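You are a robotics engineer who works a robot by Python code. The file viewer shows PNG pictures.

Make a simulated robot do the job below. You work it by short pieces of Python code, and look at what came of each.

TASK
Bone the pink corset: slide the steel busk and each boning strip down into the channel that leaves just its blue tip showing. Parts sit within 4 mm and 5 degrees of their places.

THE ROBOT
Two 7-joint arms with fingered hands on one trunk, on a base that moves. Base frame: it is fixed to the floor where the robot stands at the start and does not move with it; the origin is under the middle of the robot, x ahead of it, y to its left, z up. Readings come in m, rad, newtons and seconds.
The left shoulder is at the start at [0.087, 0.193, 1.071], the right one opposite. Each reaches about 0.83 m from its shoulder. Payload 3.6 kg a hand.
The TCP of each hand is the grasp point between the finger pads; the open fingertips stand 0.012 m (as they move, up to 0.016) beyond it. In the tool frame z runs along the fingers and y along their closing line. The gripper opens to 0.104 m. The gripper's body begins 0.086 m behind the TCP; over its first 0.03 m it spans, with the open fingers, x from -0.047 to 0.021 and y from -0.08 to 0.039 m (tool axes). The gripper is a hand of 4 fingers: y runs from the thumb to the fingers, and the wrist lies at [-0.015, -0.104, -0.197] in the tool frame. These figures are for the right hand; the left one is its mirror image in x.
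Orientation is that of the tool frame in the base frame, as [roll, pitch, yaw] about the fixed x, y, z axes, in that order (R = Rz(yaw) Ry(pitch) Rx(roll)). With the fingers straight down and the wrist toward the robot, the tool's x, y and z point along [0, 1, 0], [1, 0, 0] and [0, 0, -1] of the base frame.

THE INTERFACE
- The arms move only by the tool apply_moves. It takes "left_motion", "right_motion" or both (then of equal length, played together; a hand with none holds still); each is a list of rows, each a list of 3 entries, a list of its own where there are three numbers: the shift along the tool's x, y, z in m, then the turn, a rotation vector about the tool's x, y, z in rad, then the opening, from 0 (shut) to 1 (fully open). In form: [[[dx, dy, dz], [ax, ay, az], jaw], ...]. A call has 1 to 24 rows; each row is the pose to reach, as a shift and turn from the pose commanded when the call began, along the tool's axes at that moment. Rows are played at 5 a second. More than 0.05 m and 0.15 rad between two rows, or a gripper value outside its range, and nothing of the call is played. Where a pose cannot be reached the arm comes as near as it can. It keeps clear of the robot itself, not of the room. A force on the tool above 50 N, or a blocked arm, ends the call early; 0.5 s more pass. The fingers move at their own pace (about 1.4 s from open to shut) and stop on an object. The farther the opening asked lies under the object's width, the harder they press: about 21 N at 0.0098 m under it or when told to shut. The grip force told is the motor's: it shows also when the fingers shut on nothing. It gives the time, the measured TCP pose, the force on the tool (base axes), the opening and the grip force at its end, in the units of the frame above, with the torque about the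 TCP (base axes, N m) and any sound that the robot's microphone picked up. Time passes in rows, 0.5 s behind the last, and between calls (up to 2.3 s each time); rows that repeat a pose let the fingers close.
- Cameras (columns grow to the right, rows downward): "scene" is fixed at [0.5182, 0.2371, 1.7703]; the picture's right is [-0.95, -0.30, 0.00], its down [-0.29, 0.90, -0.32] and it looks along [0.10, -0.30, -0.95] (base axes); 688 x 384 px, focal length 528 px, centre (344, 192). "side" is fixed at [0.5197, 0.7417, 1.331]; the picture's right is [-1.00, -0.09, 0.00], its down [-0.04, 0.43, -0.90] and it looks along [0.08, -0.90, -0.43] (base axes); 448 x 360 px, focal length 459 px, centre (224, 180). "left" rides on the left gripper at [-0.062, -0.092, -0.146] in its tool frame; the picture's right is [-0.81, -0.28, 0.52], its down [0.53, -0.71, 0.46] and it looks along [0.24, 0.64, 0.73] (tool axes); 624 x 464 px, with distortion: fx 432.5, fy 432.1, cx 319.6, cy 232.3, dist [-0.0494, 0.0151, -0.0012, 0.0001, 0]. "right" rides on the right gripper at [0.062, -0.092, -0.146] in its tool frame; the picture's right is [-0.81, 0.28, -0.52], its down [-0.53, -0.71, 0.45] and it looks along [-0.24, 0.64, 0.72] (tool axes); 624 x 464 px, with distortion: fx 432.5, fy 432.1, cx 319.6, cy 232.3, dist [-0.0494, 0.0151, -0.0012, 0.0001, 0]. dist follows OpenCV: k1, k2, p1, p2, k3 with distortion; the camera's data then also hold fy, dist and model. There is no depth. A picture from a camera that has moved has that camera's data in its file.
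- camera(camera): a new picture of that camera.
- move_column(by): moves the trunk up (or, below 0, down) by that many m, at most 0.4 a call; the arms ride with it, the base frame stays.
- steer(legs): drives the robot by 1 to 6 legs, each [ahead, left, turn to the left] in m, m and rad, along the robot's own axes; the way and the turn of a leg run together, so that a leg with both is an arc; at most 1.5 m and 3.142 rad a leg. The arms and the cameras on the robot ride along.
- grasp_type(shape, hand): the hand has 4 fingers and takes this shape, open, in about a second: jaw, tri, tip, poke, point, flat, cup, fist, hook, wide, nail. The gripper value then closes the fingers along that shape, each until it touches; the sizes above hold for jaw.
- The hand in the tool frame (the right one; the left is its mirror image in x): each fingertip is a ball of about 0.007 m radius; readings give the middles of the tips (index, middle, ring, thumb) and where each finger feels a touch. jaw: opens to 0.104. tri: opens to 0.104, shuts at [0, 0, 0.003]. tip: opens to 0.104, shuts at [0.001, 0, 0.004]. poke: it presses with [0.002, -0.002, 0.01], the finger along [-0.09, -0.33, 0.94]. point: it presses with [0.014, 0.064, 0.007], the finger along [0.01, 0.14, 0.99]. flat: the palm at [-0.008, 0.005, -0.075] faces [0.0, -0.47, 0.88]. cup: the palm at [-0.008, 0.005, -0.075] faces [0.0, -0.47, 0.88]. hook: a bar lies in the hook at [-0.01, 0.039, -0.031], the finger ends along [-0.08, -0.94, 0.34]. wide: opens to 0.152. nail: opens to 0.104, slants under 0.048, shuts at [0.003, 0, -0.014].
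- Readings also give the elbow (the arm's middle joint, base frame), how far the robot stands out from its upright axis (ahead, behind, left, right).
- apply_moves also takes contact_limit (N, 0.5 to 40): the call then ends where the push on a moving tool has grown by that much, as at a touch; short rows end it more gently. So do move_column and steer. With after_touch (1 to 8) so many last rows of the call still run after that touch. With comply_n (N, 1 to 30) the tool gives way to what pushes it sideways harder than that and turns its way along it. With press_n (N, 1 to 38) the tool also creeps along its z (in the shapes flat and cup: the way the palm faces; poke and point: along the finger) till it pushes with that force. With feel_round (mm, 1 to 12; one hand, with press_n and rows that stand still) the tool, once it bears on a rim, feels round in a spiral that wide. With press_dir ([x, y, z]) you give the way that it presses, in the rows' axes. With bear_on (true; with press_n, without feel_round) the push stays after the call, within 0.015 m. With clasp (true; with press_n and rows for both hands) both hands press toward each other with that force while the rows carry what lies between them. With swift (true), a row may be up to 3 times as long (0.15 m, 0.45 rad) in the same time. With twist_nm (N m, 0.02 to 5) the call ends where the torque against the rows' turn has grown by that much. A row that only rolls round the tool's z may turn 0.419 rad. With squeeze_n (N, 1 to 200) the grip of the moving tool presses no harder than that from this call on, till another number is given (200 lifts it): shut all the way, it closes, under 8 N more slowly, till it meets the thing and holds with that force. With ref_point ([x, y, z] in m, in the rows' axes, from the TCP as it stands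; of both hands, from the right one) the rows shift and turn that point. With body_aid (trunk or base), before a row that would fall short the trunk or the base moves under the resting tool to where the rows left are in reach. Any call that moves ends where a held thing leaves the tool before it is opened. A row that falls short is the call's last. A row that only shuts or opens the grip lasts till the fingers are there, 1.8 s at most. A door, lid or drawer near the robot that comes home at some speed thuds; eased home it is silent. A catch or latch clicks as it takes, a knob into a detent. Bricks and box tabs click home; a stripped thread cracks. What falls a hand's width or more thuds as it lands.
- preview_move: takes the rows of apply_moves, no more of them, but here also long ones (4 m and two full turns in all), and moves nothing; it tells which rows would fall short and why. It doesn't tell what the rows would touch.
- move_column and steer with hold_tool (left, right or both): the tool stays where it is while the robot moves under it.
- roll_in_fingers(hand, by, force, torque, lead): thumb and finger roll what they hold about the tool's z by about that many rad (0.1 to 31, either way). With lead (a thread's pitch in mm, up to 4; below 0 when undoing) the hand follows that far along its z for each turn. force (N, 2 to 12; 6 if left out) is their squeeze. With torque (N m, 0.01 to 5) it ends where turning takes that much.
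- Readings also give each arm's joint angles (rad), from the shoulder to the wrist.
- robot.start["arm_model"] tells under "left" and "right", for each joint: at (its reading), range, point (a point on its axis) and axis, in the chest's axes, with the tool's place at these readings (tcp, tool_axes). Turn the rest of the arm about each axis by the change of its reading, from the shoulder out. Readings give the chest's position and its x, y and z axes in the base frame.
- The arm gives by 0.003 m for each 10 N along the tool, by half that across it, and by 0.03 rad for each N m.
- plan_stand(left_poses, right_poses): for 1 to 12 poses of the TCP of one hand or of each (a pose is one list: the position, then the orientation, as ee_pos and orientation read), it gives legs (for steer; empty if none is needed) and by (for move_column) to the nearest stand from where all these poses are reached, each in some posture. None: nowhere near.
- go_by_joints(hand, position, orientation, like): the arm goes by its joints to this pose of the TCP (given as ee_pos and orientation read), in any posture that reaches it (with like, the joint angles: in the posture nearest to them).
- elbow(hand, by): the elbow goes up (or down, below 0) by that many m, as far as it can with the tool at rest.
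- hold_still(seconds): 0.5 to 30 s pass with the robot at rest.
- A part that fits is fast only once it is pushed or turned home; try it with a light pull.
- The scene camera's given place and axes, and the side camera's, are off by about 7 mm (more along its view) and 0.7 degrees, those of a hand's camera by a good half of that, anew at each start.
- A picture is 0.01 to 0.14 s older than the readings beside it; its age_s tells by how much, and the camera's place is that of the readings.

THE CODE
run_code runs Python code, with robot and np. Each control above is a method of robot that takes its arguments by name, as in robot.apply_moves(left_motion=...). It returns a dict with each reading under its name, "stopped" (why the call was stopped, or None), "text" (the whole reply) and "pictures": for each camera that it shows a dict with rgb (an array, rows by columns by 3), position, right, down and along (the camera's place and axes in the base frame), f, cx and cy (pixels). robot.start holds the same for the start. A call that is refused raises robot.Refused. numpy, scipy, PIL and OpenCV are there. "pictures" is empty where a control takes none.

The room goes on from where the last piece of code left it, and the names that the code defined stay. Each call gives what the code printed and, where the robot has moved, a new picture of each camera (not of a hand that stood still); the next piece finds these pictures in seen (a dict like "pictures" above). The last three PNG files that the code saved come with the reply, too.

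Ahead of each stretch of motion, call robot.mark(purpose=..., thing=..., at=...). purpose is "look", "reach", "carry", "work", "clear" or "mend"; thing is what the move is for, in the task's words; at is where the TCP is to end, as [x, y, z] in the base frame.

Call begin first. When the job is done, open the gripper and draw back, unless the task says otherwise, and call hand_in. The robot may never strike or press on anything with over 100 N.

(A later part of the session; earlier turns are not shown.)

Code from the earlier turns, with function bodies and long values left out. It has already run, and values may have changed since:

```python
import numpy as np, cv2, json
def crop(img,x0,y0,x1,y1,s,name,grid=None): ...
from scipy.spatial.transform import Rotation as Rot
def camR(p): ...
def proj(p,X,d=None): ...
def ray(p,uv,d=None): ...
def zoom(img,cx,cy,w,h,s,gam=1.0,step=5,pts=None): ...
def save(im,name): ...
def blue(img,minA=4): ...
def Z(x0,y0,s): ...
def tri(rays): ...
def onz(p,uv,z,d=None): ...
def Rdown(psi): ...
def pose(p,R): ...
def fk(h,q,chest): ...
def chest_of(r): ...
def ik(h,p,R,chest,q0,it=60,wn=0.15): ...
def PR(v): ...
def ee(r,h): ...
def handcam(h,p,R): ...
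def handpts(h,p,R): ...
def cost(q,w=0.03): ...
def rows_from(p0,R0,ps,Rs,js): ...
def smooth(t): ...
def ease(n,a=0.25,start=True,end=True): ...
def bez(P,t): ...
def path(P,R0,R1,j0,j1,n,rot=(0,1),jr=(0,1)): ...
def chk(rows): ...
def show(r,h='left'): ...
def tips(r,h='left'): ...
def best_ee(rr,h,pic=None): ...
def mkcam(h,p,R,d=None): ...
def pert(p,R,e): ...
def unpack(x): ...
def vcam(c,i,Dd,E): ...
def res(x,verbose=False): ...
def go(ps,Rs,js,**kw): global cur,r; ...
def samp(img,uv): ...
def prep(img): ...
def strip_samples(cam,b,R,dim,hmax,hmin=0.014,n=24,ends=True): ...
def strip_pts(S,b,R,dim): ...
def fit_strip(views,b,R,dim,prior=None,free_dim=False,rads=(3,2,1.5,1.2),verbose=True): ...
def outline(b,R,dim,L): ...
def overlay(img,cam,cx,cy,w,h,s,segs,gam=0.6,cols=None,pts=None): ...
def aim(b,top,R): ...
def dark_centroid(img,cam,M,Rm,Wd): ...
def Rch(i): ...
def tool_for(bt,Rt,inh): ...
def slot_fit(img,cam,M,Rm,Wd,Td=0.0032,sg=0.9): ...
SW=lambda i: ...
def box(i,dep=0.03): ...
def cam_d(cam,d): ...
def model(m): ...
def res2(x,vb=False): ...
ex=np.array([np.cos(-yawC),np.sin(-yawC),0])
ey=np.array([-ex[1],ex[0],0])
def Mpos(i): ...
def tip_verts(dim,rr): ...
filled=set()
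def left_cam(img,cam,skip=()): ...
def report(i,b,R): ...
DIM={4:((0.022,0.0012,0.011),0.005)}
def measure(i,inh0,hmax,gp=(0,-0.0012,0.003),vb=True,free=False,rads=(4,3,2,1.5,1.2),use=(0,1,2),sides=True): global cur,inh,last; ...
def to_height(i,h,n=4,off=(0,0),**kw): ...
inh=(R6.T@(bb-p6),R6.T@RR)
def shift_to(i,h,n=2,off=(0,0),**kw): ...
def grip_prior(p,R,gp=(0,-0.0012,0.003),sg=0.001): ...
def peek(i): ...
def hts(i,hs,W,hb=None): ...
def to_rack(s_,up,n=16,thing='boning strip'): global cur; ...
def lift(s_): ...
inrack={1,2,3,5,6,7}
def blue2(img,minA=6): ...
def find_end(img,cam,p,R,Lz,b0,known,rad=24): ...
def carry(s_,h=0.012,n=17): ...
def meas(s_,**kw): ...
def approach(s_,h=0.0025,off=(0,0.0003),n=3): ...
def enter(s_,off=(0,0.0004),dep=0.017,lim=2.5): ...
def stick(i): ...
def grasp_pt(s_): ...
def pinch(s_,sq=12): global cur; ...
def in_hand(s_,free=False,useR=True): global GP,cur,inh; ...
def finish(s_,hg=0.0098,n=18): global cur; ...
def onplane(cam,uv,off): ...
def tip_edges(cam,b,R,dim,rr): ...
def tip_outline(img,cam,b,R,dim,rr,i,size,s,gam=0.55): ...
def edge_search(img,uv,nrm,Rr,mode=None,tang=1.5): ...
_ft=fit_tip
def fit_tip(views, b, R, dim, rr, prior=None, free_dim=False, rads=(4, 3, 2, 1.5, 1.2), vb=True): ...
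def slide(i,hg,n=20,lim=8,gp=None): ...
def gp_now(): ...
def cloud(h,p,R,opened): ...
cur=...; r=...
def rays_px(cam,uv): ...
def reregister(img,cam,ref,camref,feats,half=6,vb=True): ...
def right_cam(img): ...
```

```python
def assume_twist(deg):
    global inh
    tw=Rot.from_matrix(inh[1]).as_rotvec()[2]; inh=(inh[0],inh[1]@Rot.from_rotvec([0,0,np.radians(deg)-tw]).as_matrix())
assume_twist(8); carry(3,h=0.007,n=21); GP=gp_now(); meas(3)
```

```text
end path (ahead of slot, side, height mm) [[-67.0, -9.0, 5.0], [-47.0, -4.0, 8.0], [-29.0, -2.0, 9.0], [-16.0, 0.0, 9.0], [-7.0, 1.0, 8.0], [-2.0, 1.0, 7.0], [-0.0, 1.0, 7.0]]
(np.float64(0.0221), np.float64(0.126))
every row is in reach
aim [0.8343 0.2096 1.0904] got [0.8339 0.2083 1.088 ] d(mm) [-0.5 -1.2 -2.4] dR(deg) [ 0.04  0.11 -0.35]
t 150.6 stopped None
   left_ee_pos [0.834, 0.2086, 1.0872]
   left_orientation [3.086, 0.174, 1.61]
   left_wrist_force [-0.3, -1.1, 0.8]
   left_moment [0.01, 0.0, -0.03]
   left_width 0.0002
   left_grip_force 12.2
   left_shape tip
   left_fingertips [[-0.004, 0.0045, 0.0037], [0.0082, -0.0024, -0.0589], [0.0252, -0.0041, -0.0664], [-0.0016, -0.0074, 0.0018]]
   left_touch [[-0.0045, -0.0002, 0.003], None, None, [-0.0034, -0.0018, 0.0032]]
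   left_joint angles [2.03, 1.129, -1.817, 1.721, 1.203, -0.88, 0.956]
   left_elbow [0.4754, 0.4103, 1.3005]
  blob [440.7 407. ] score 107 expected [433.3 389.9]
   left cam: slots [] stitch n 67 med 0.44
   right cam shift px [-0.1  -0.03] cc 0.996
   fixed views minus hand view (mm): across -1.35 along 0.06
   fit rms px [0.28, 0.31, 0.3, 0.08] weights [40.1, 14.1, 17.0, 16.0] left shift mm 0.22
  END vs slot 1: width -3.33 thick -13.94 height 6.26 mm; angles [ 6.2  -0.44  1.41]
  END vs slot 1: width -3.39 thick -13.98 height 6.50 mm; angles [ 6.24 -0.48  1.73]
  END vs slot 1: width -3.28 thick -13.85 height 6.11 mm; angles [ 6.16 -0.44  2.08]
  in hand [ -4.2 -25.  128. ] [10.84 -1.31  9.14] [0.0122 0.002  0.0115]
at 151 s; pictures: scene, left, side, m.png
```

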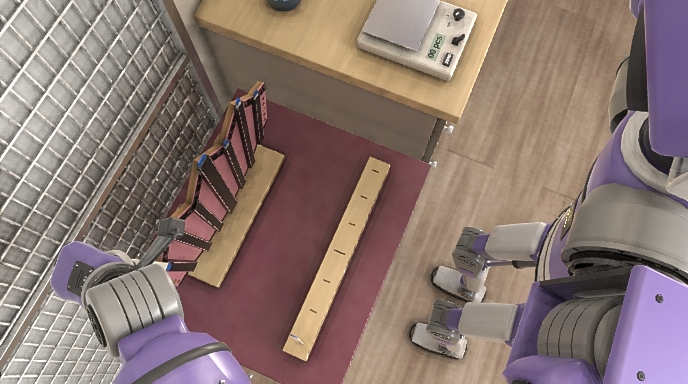

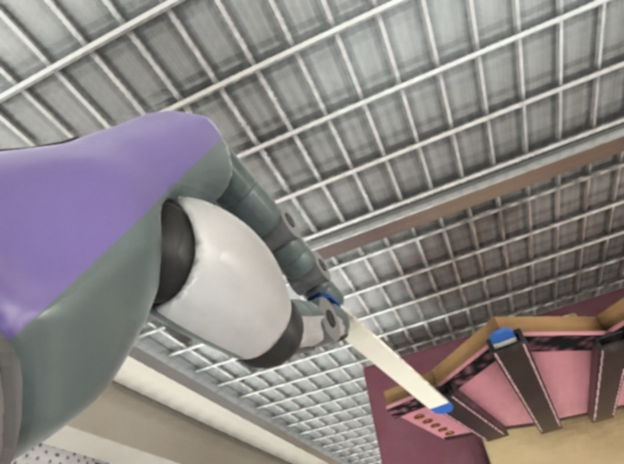

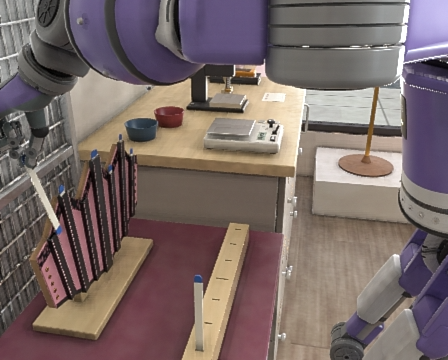

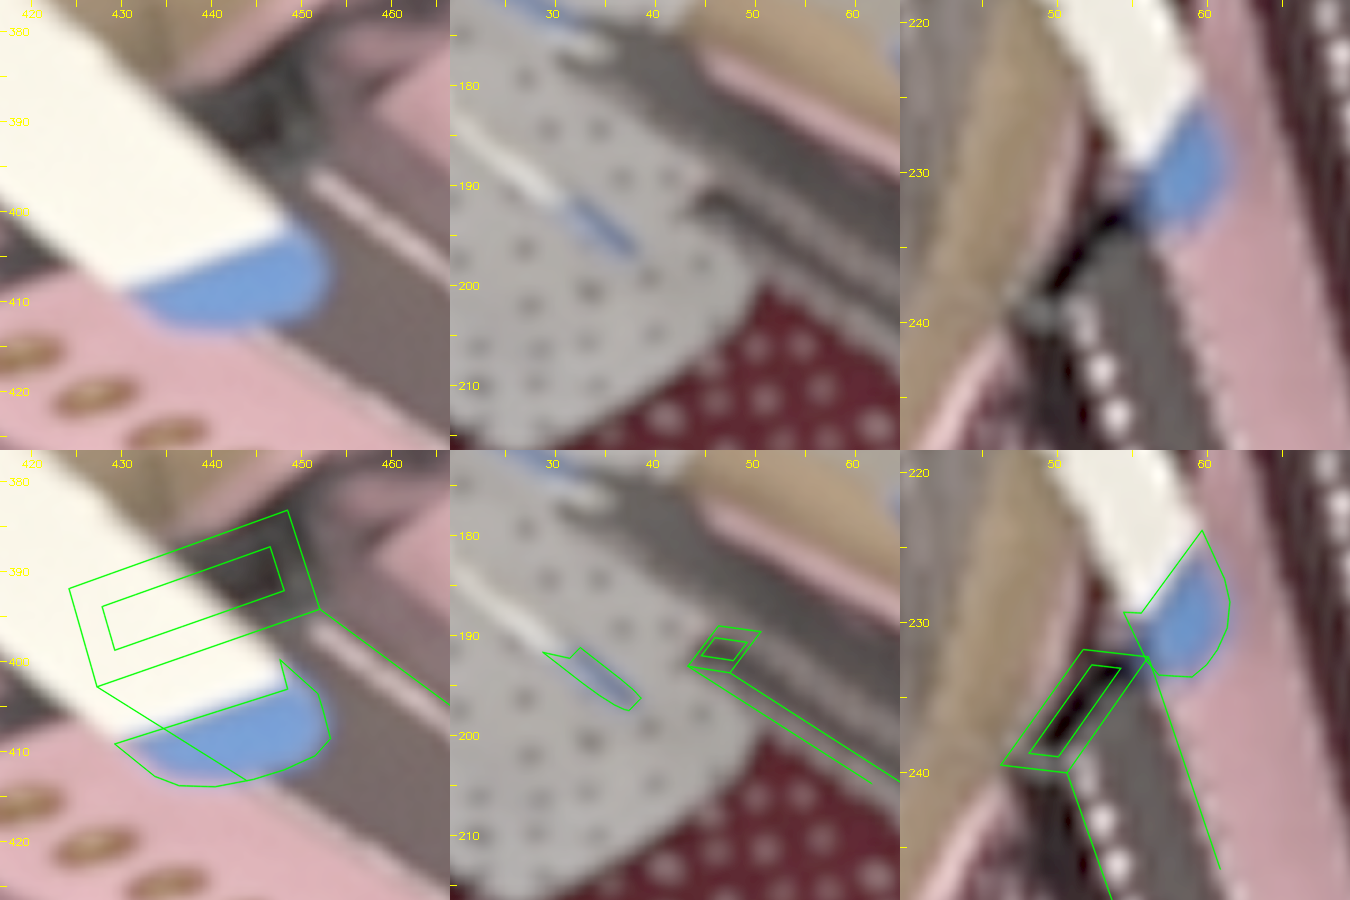

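```python
to_height(1,0.0035,n=5,off=(0,-0.0003)); print(r['left_fingertips'],r['left_touch']); GP=gp_now(); meas(3)
```

```text
aim [0.8334 0.2104 1.0858] got [0.8329 0.2097 1.0867] d(mm) [-0.4 -0.7  0.8] dR(deg) [ 0.03  0.21 -0.09]
[[-0.004, 0.0045, 0.0037], [0.0082, -0.0024, -0.0589], [0.0252, -0.0041, -0.0664], [-0.0031, -0.0072, 0.0032]] [[-0.0051, 0.0006, 0.0036], None, None, [-0.003, -0.0017, 0.0026]]
  blob [443.8 408.1] score 106 expected [442.4 409.1]
   left cam: slots [] stitch n 41 med 0.41
   right cam shift px [-0.01 -0.01] cc 0.997
   fixed views minus hand view (mm): across -1.19 along -0.41
   fit rms px [0.3, 0.53, 0.34, 0.12] weights [39.2, 13.1, 16.3, 15.6] left shift mm 0.21
  END vs slot 1: width -0.77 thick -0.47 height 3.37 mm; angles [ 0.38 -0.2  -1.56]
  END vs slot 1: width -0.73 thick -0.18 height 3.29 mm; angles [ 0.27 -0.14 -1.68]
  END vs slot 1: width -0.78 thick -0.74 height 3.50 mm; angles [ 0.48 -0.22 -1.18]
  in hand [ -4.5 -25.2 129.1] [11.06 -1.37  7.54] [0.0122 0.002  0.0115]
at 152 s; pictures: scene, left, side, m.png
```

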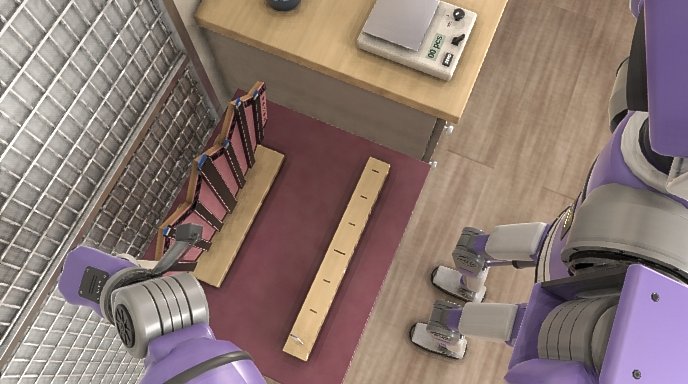

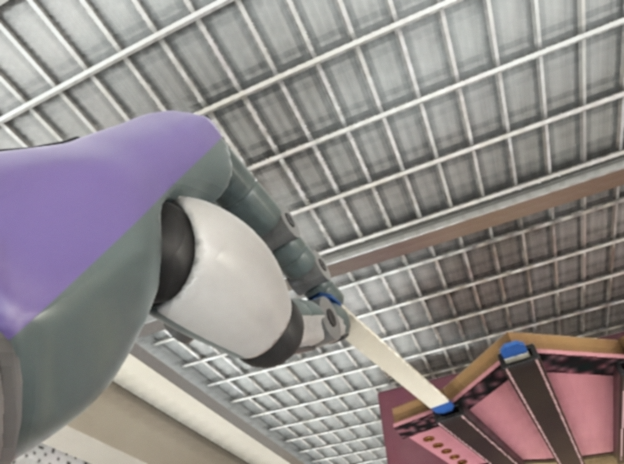

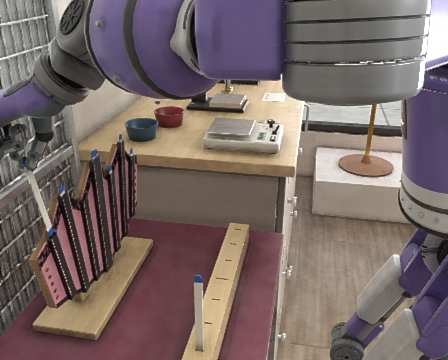

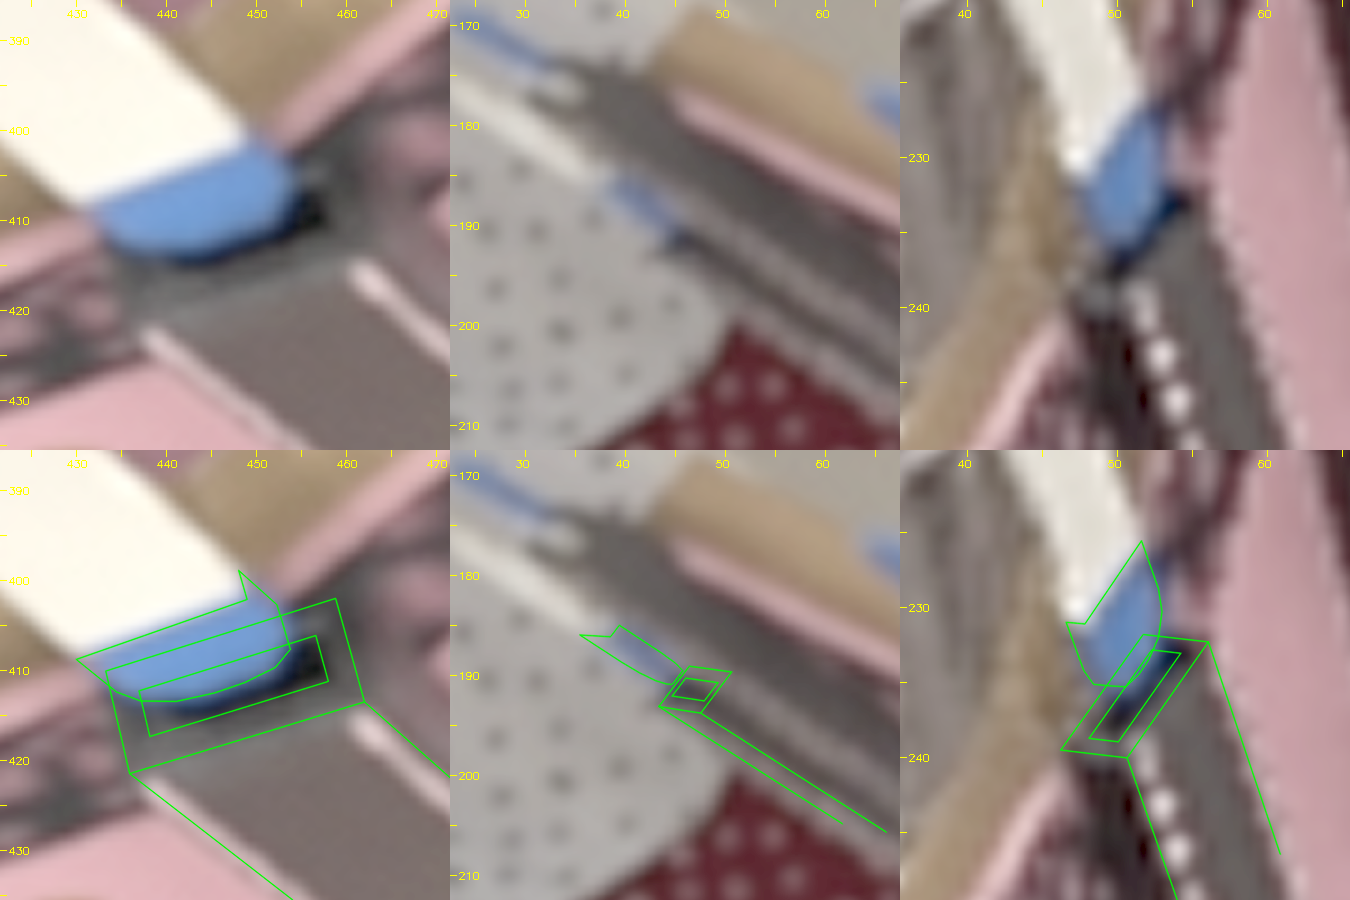

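```python
enter(3,off=(0,0.0002))
```

```text
aim [0.8339 0.2068 1.0667] got [0.8341 0.2066 1.066 ] d(mm) [ 0.2 -0.3 -0.8] dR(deg) [-0.01  0.06 -0.04]
  stopped None force [0.7, 0.2, -0.7] [[-0.0046, 0.0006, 0.0039], None, None, [-0.0038, -0.0012, 0.0049]]
at 153 s; pictures: scene, left, side, m.png
```

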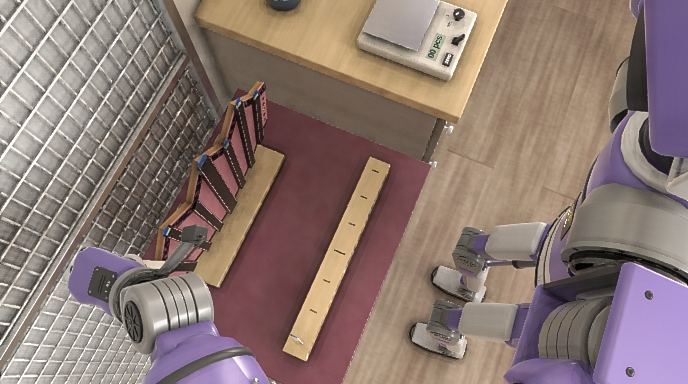

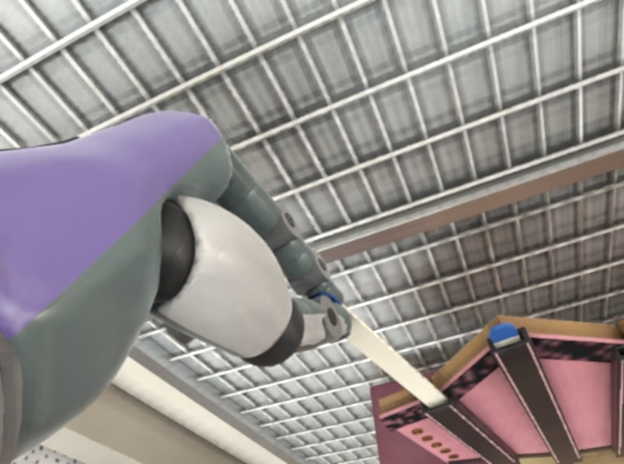

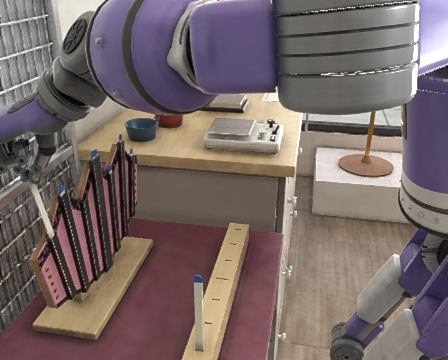

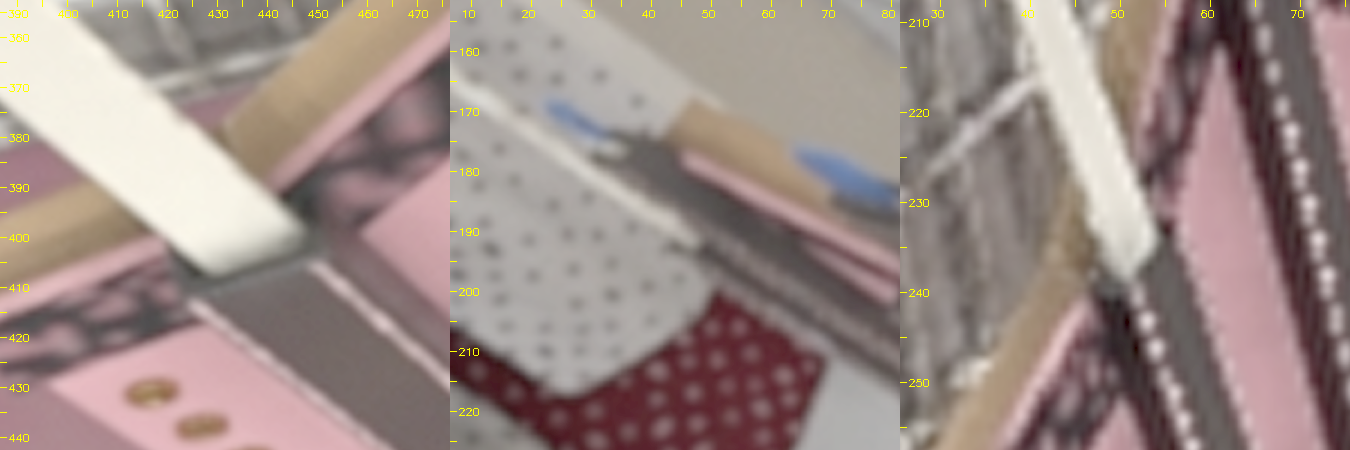

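```python
finish(3,hg=0.011)
if r['stopped'] is None: stick(1)
```

```text
axis at grip [-3.1 -0.4  3. ] GP [-0.003 -0.001  0.003]
  grip point off axis [   0.4    1.5 -110.7]
aim [0.8309 0.1874 0.9682] got [0.8316 0.1882 0.9685] d(mm) [0.7 0.8 0.4] dR(deg) [0.05 0.   0.05]
  stopped None force [-1.5, -0.4, 0.6] [[-0.0038, 0.0005, 0.0034], None, None, [-0.0035, -0.0021, 0.0043]]
aim [0.8309 0.1874 0.9682] got [0.8318 0.1882 0.9685] d(mm) [0.9 0.8 0.3] dR(deg) [-0.   -0.03  0.09]
  width 0.0267 []
   right cam shift px [-0.05 -0.04] cc 0.996
   fit rms px [0.25, 0.21] weights [8.1, 15.3] left shift mm 0.0
  channel 1 top stands out [ 0.5  0.4 15.2]
at 160 s; pictures: scene, left, side, m.png
```

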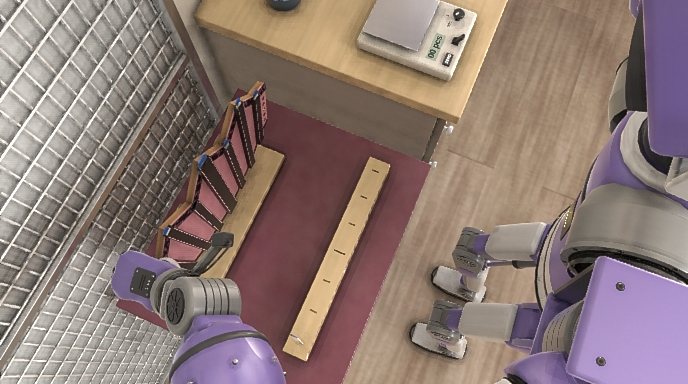

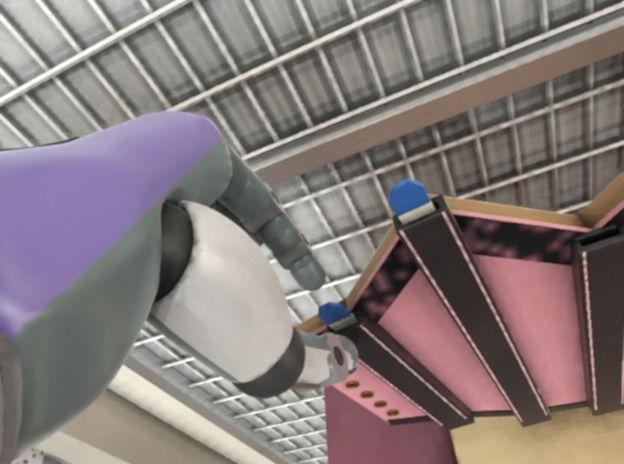

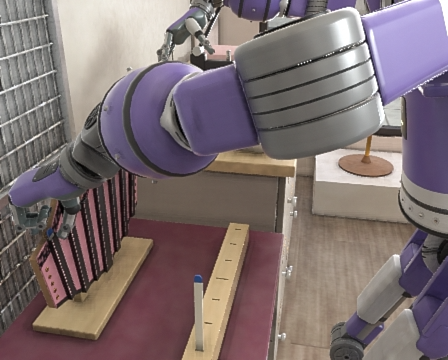

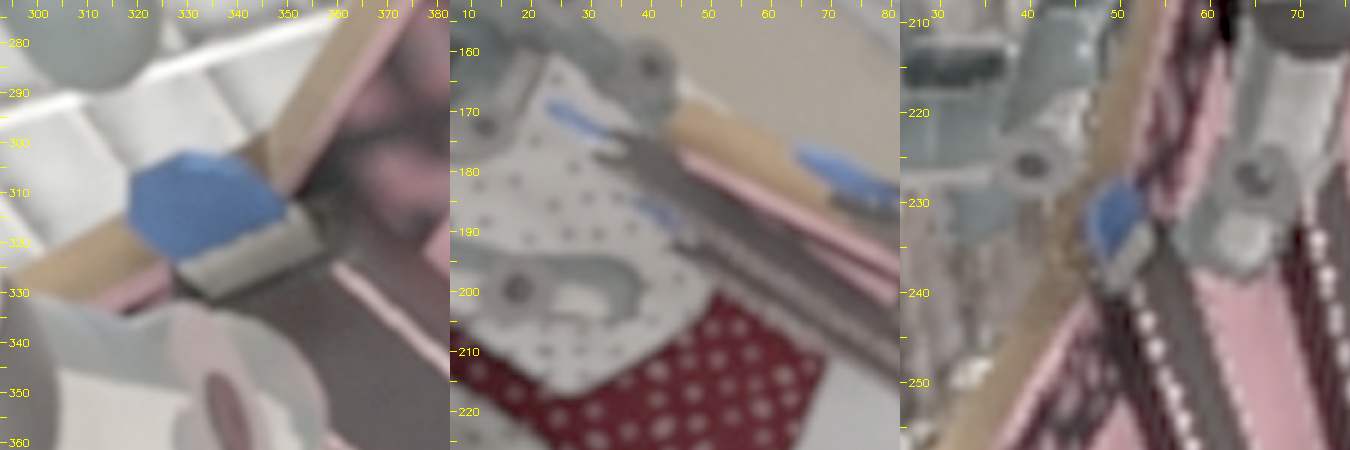

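```python
filled.add(1)
to_rack(1,-Rch(1)[:,2],n=18); pinch(1)
```

```text
(np.float64(0.0204), np.float64(0.117))
every row is in reach
aim [0.6041 0.2208 0.9556] got [0.6042 0.2205 0.955 ] d(mm) [ 0.1 -0.2 -0.6] dR(deg) [-0.37 -0.15  0.21]
t 163.9 stopped None
   left_ee_pos [0.6044, 0.2212, 0.955]
   left_orientation [3.136, -0.003, -0.095]
   left_wrist_force [0.2, -0.3, 0.9]
   left_moment [-0.02, 0.01, -0.04]
   left_width 0.0302
   left_grip_force 0.0
   left_shape tip
   left_fingertips [[0.0, 0.0221, 0.0035], [0.0079, -0.0026, -0.0465], [0.0247, -0.0069, -0.0562], [-0.0001, -0.0247, 0.0026]]
   left_joint angles [1.866, 1.417, -2.014, 1.899, 2.14, -0.948, -1.415]
   left_elbow [0.3915, 0.4512, 1.2661]
tip seen off by (mm, across rack / along rack) [-0.6 -0.5]
aim [0.604  0.221  0.9206] got [0.6035 0.2211 0.9197] d(mm) [-0.5  0.  -0.9] dR(deg) [ 0.09 -0.    0.17]
t 166.3 stopped None
   left_ee_pos [0.6034, 0.2218, 0.9196]
   left_orientation [-3.14, 0.001, -0.096]
   left_wrist_force [-0.6, -1.5, -0.4]
   left_moment [-0.02, 0.0, 0.03]
   left_width 0.0
   left_grip_force 12.2
   left_shape tip
   left_fingertips [[-0.0022, 0.0043, 0.0036], [0.0092, -0.0037, -0.0495], [0.0246, -0.007, -0.0564], [0.0, -0.0078, 0.0029]]
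   left_touch [[-0.0019, -0.0012, 0.0034], None, None, [-0.0015, -0.0019, 0.0028]]
   left_joint angles [1.777, 1.368, -2.03, 1.847, 2.149, -0.867, -1.478]
   left_elbow [0.4089, 0.4484, 1.2581]
at 166 s; pictures: scene, left, side, a.png
```

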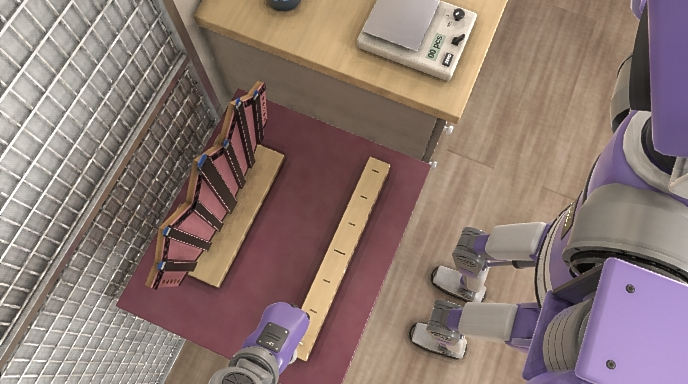

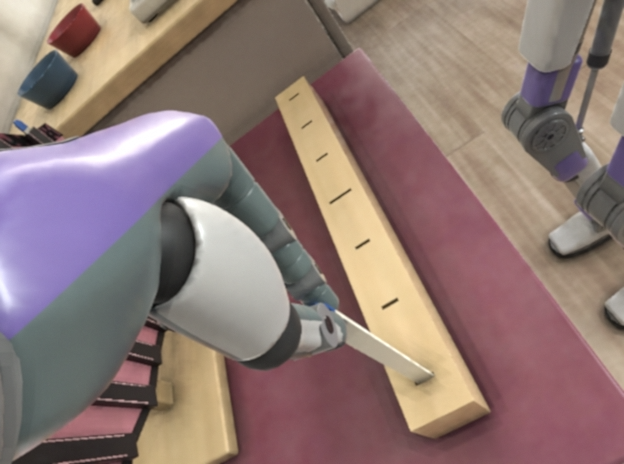

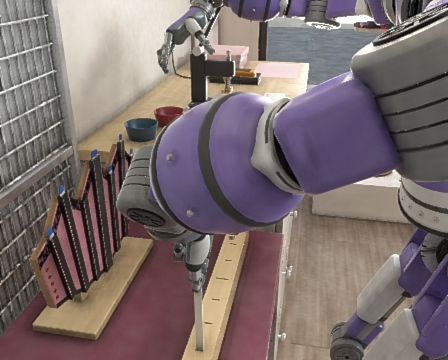

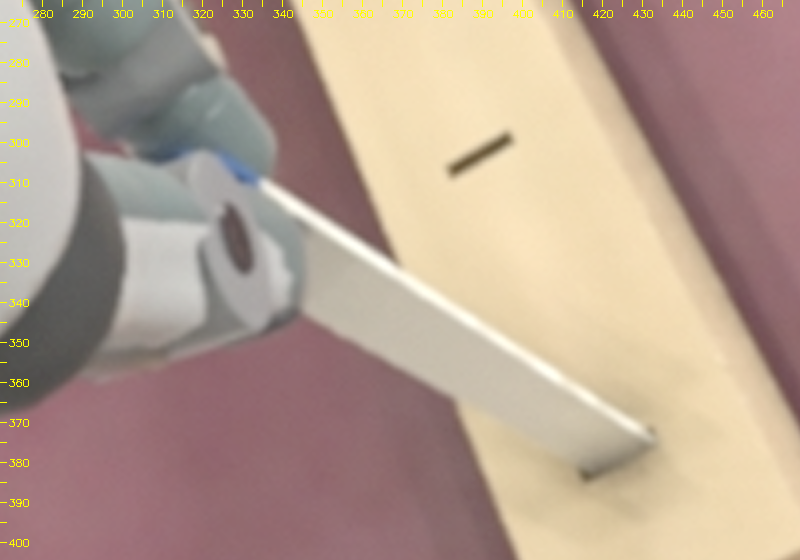

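```python
lift(1); in_hand(1); inrack.discard(1)
```

```text
aim [0.604  0.221  0.9806] got [0.6036 0.2203 0.9798] d(mm) [-0.5 -0.7 -0.8] dR(deg) [ 0.13  0.02 -0.13]
t 168.0 stopped None
   left_ee_pos [0.6033, 0.2205, 0.9801]
   left_orientation [-3.14, 0.0, -0.101]
   left_wrist_force [0.3, -0.9, 0.5]
   left_moment [0.02, 0.01, 0.03]
   left_width 0.0
   left_grip_force 11.7
   left_shape tip
   left_fingertips [[-0.0022, 0.0043, 0.0036], [0.0081, -0.0017, -0.0584], [0.0253, -0.0056, -0.0667], [0.0006, -0.0069, 0.0032]]
   left_touch [[-0.0006, 0.0003, 0.0039], None, None, [0.0006, -0.0025, 0.0029]]
   left_joint angles [1.873, 1.442, -1.936, 1.93, 2.117, -1.023, -1.351]
   left_elbow [0.3904, 0.4527, 1.2699]
  blob [444.4 401.7] score 22 expected [444.1 399.4]
   right cam shift px [ 0.01 -0.03] cc 0.997
   fit rms px [0.32, 0.07] weights [33.1, 15.2] left shift mm 0.0
  in hand [  1.1 -11.5 165.9] [3.57 0.08 8.63] [0.0122 0.002  0.0115] GP [-0.0003 -0.0012  0.003 ]
at 168 s; pictures: scene, left, side, m.png
```

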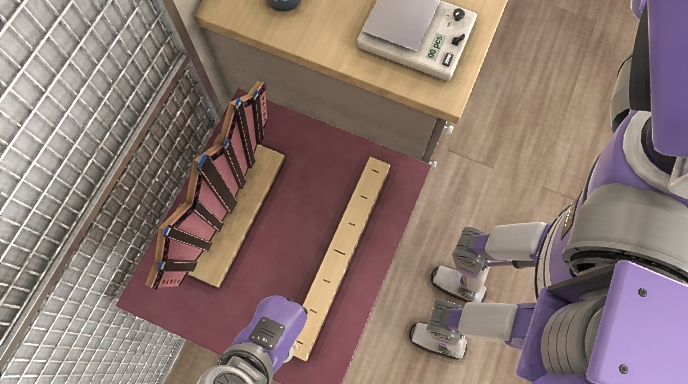

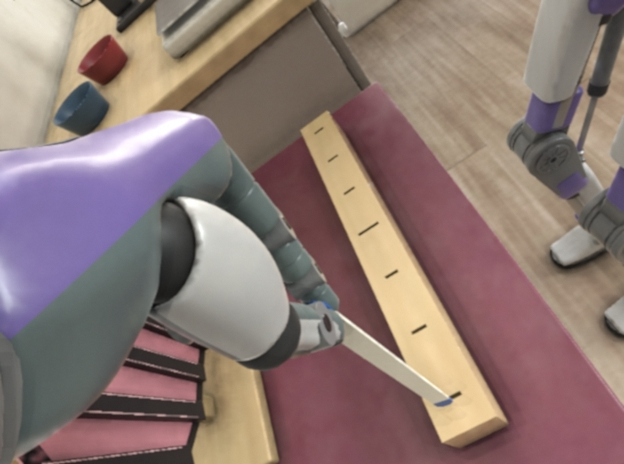

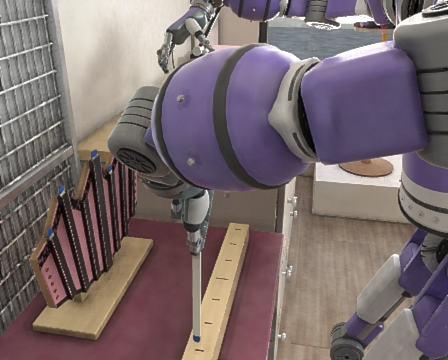

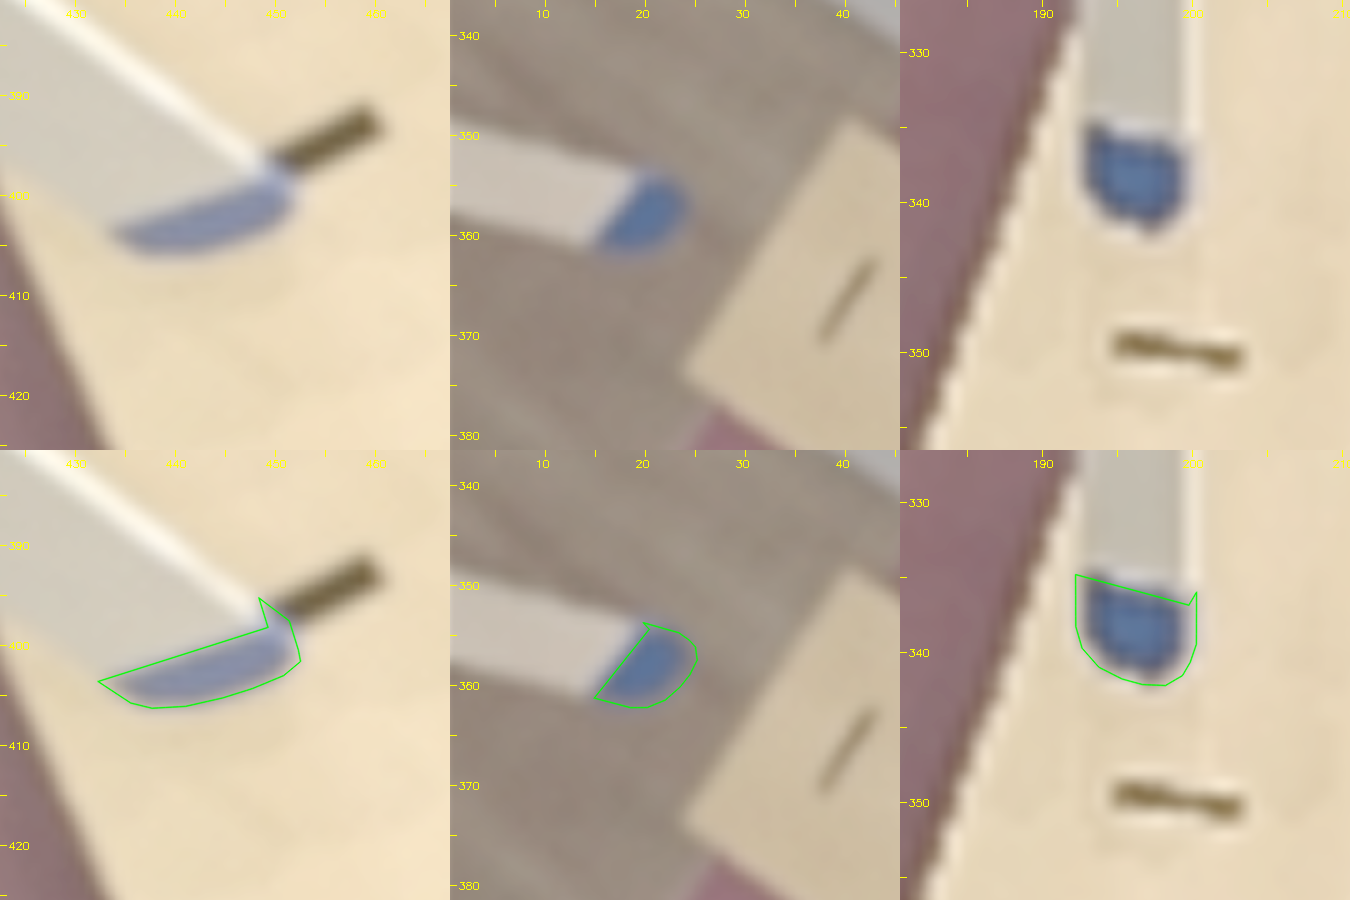

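```python
assume_twist(7.5); carry(1,h=0.008,n=21); GP=gp_now(); meas(1)
```

```text
end path (ahead of slot, side, height mm) [[-65.0, 17.0, 5.0], [-46.0, 9.0, 8.0], [-29.0, 4.0, 10.0], [-16.0, 1.0, 10.0], [-7.0, 1.0, 9.0], [-2.0, 0.0, 8.0], [0.0, 0.0, 8.0]]
(np.float64(0.0219), np.float64(0.125))
every row is in reach
aim [0.8227 0.0855 1.1364] got [0.8227 0.0847 1.1367] d(mm) [ 0.  -0.8  0.3] dR(deg) [ 0.27  0.15 -0.11]
t 172.6 stopped None
   left_ee_pos [0.8233, 0.0849, 1.1367]
   left_orientation [3.089, 0.053, 1.602]
   left_wrist_force [0.1, 0.2, -0.3]
   left_moment [0.04, 0.01, -0.02]
   left_width 0.0
   left_grip_force 11.8
   left_shape tip
   left_fingertips [[-0.0022, 0.0043, 0.0036], [0.0081, -0.0017, -0.0584], [0.0255, -0.0047, -0.0657], [-0.0002, -0.0071, 0.0018]]
   left_touch [[-0.0011, 0.0002, 0.0042], None, None, [-0.0008, -0.0021, 0.0031]]
   left_joint angles [2.187, 0.812, -1.862, 1.789, 1.152, -1.145, 1.253]
   left_elbow [0.5389, 0.3399, 1.3475]
  blob [445.6 407.6] score 78 expected [443.6 402.2]
   left cam: slots [] stitch n 87 med 0.31
   right cam shift px [-0.09  0.16] cc 0.993
   fixed views minus hand view (mm): across 0.11 along -0.05
   fit rms px [0.39, 0.42, 0.36, 0.08] weights [12.5, 16.0, 13.8, 15.6] left shift mm 0.07
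  END vs slot 3: width 0.45 thick -3.93 height 7.44 mm; angles [1.42 0.4  4.21]
  END vs slot 3: width 0.36 thick -3.88 height 5.09 mm; angles [1.45 0.5  3.78]
  END vs slot 3: width 0.53 thick -3.63 height 7.33 mm; angles [1.33 0.46 5.84]
  in hand [  1.6 -14.8 166.3] [ 4.78  0.23 11.6 ] [0.0122 0.002  0.0115]
at 173 s; pictures: scene, left, side, m.png
```

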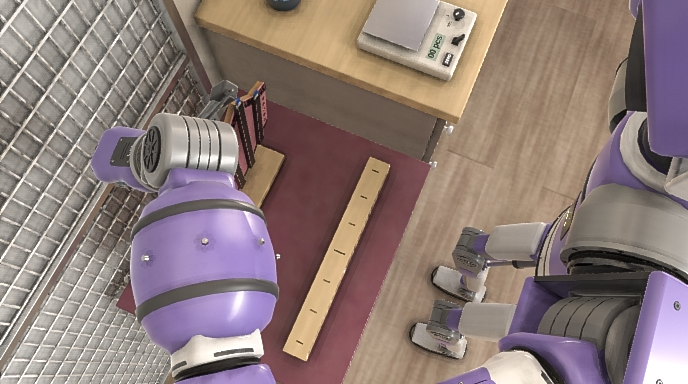

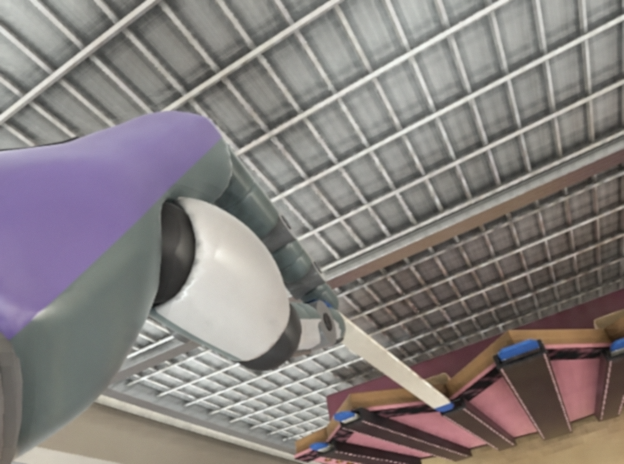

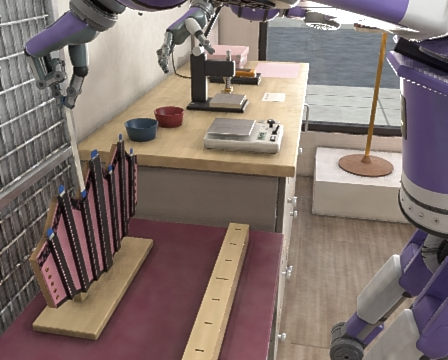

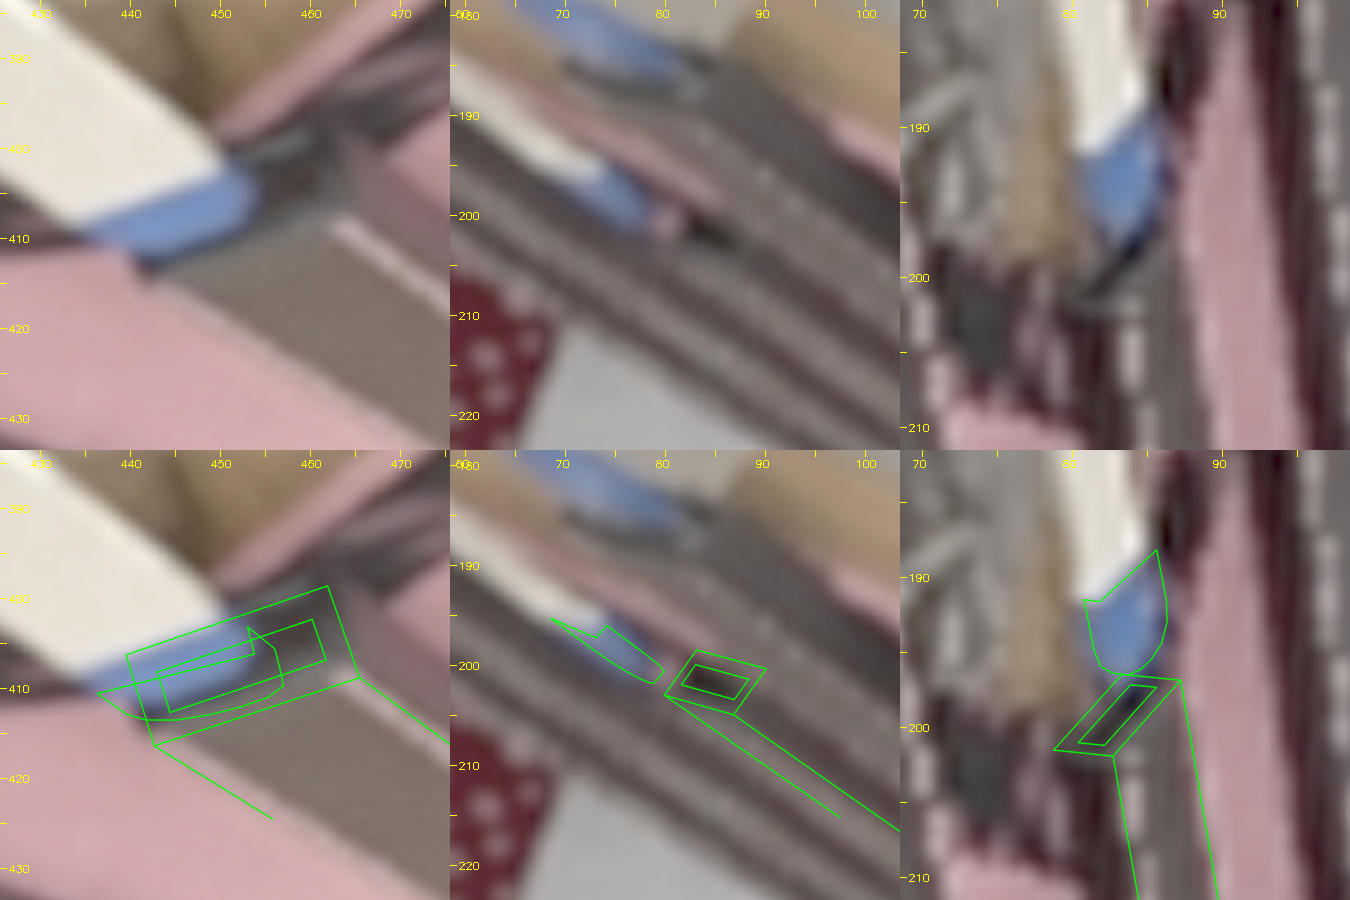

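```python
vs=last['vs']; p,R=cur; pr=grip_prior(p,R,GP); dim,rr=DIM[0]
b0=find_end(vs[0][1],vs[0][0],p,R,inh[0][2],last['b'],[],rad=10)
b0=onz(vs[0][0],(445.6,407.6),last['b'][2]+0.0055)+last['R'][:,2]*0.0055
R0_=aim(b0,p+R@GP,R@Rot.from_rotvec([0,0,.14]).as_matrix())
b3,R3,_=_ft(vs[:1],b0,R0_,dim,rr,lambda bb,RR:np.r_[pr(bb,RR),np.full(40,(bb-last['b'])[2]/.001)],False,(2,1.5,1.2)); report(3,b3,R3)
for sub in ((1,),(2,),(1,2)):
    b2,R2,_=_ft([vs[k] for k in sub],b3,R3,dim,rr,lambda bb,RR:np.tile(np.r_[(bb-b3)@ey/.001,Rot.from_matrix(R3.T@RR).as_rotvec()/.03],20),False,(2,1.5,1.2)); report(3,b2,R2)
save(np.hstack([tip_outline(im,c,b_,R3,dim,rr,3,sz,s_) for (c,im,o),b_,(sz,s_) in zip(vs,(b3,b2,b2),((50,9),(45,10),(30,15)))]),'m.png')
```

```text
blob [445.7 407.6] score 75 expected [447.9 409.9]
   fit rms px [0.36, 0.11] weights [33.9, 15.2] left shift mm 0.0
  END vs slot 3: width 2.25 thick -1.59 height 7.55 mm; angles [0.73 1.04 0.36]
   fit rms px [0.33] weights [16.1] left shift mm 0.0
  END vs slot 3: width 2.31 thick -3.46 height 6.30 mm; angles [0.77 1.01 0.32]
   fit rms px [0.26] weights [14.7] left shift mm 0.0
  END vs slot 3: width 2.21 thick -3.97 height 8.23 mm; angles [0.75 1.03 0.32]
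   fit rms px [0.3, 0.31] weights [16.9, 14.7] left shift mm 0.0
  END vs slot 3: width 2.11 thick -3.67 height 7.59 mm; angles [0.79 1.1  0.32]
at 173 s; pictures: m.png
```

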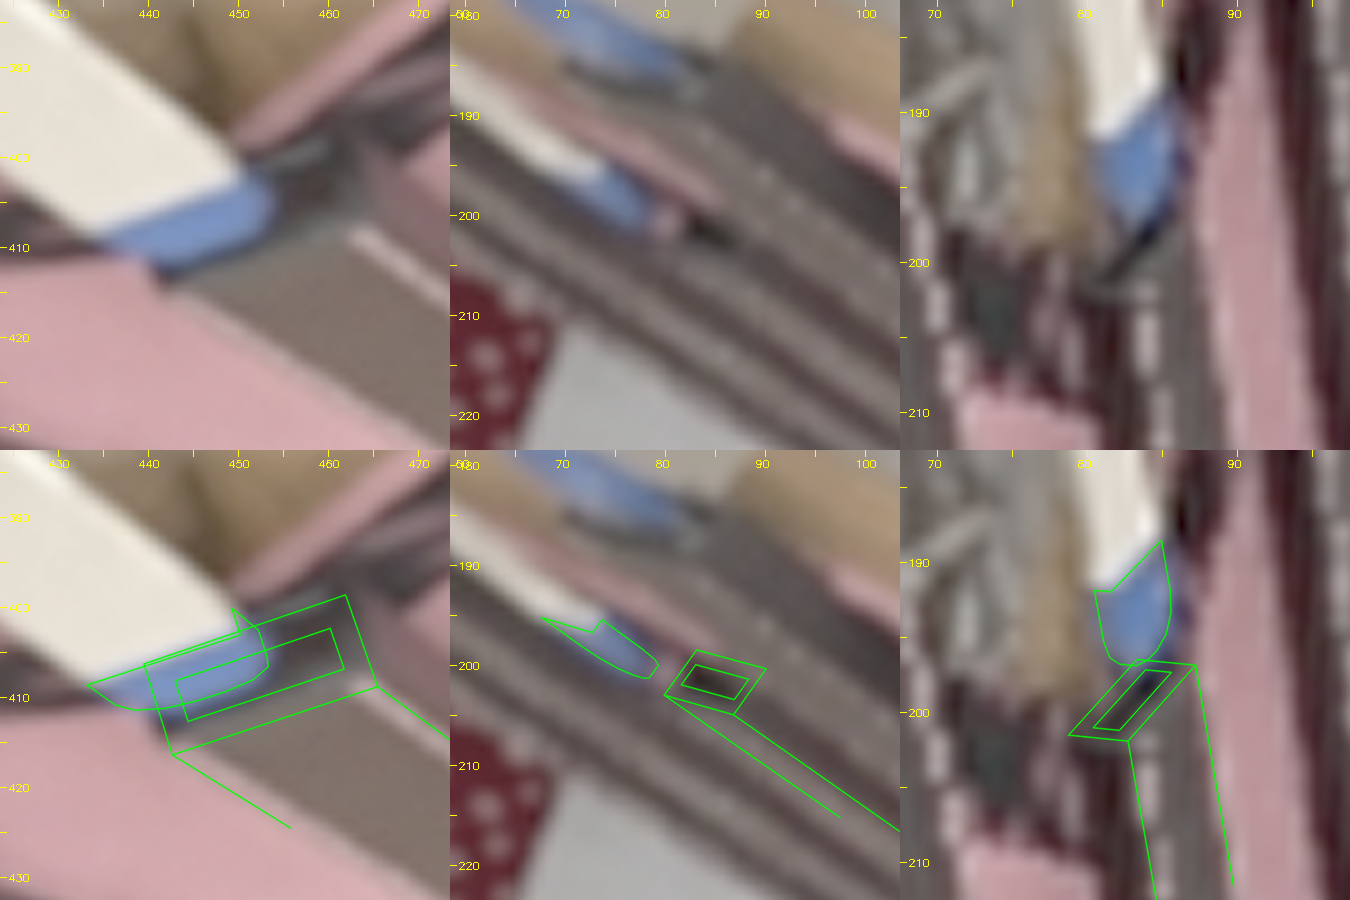

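```python
def fit_tip(views,b,R,dim,rr,prior=None,free_dim=False,rads=(4,3,2,1.5,1.2),vb=True):
    if len(views)==3:
        b3,R3,_=_ft(views[:1],b,R,dim,rr,lambda bb,RR:np.r_[prior(bb,RR),np.full(40,(bb-b)[2]/.001)],False,(3,2,1.5),False)
        b2,R2,_=_ft(views[1:],b3,R3,dim,rr,lambda bb,RR:np.tile(np.r_[(bb-b3)@ey/.001,Rot.from_matrix(R3.T@RR).as_rotvec()/.03],20),False,(2.5,2,1.5),False)
        b3,R3,_=_ft(views[:1],b3,R3,dim,rr,lambda bb,RR:np.r_[prior(bb,RR),np.full(40,(bb-b2)[2]/.001)],False,(2,1.5),False)
        d=b2-b3; print('   fixed views minus hand view (mm): across %.2f along %.2f'%(d@ex*1000,d@ey*1000))
        views[0][0]['position']=views[0][0]['position']+ex*(d@ex)*0.8
        b,R=b2+ey*((b3-b2)@ey),R3; rads=(2,1.5,1.2)
    return _ft(views,b,R,dim,rr,prior,free_dim,rads,vb)
be=Mpos(3)+Rch(3)@[0.0018,-0.0032,-0.0075]; inh=(R.T@(be-p),R.T@R3)
shift_to(3,0.0025,off=(0,0)); print(r['left_fingertips']); meas(1)
```

```text
aim [0.8256 0.0828 1.1315] got [0.8263 0.0833 1.1313] d(mm) [ 0.6  0.5 -0.2] dR(deg) [-0.04 -0.07 -0.02]
[[-0.0022, 0.0043, 0.0036], [0.0081, -0.0017, -0.0584], [0.0255, -0.0047, -0.0657], [-0.0002, -0.0071, 0.0018]]
  blob [444.9 407.8] score 83 expected [443.2 406.8]
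   left cam: slots [] stitch n 83 med 0.45
   right cam shift px [-0.17  0.07] cc 0.994
   fixed views minus hand view (mm): across -2.18 along 0.05
   fit rms px [0.26, 0.42, 0.26, 0.11] weights [33.1, 15.1, 14.7, 16.0] left shift mm 0.19
  END vs slot 3: width 1.06 thick -0.07 height 2.97 mm; angles [1.32 0.65 0.37]
  END vs slot 3: width 1.13 thick 0.12 height 2.82 mm; angles [1.27 0.7  0.46]
  END vs slot 3: width 1.03 thick -0.15 height 3.11 mm; angles [ 1.33  0.65 -0.02]
  in hand [  3.7 -14.7 165.5] [4.72 0.61 7.76] [0.0122 0.002  0.0115]
at 173 s; pictures: scene, left, side, m.png
```

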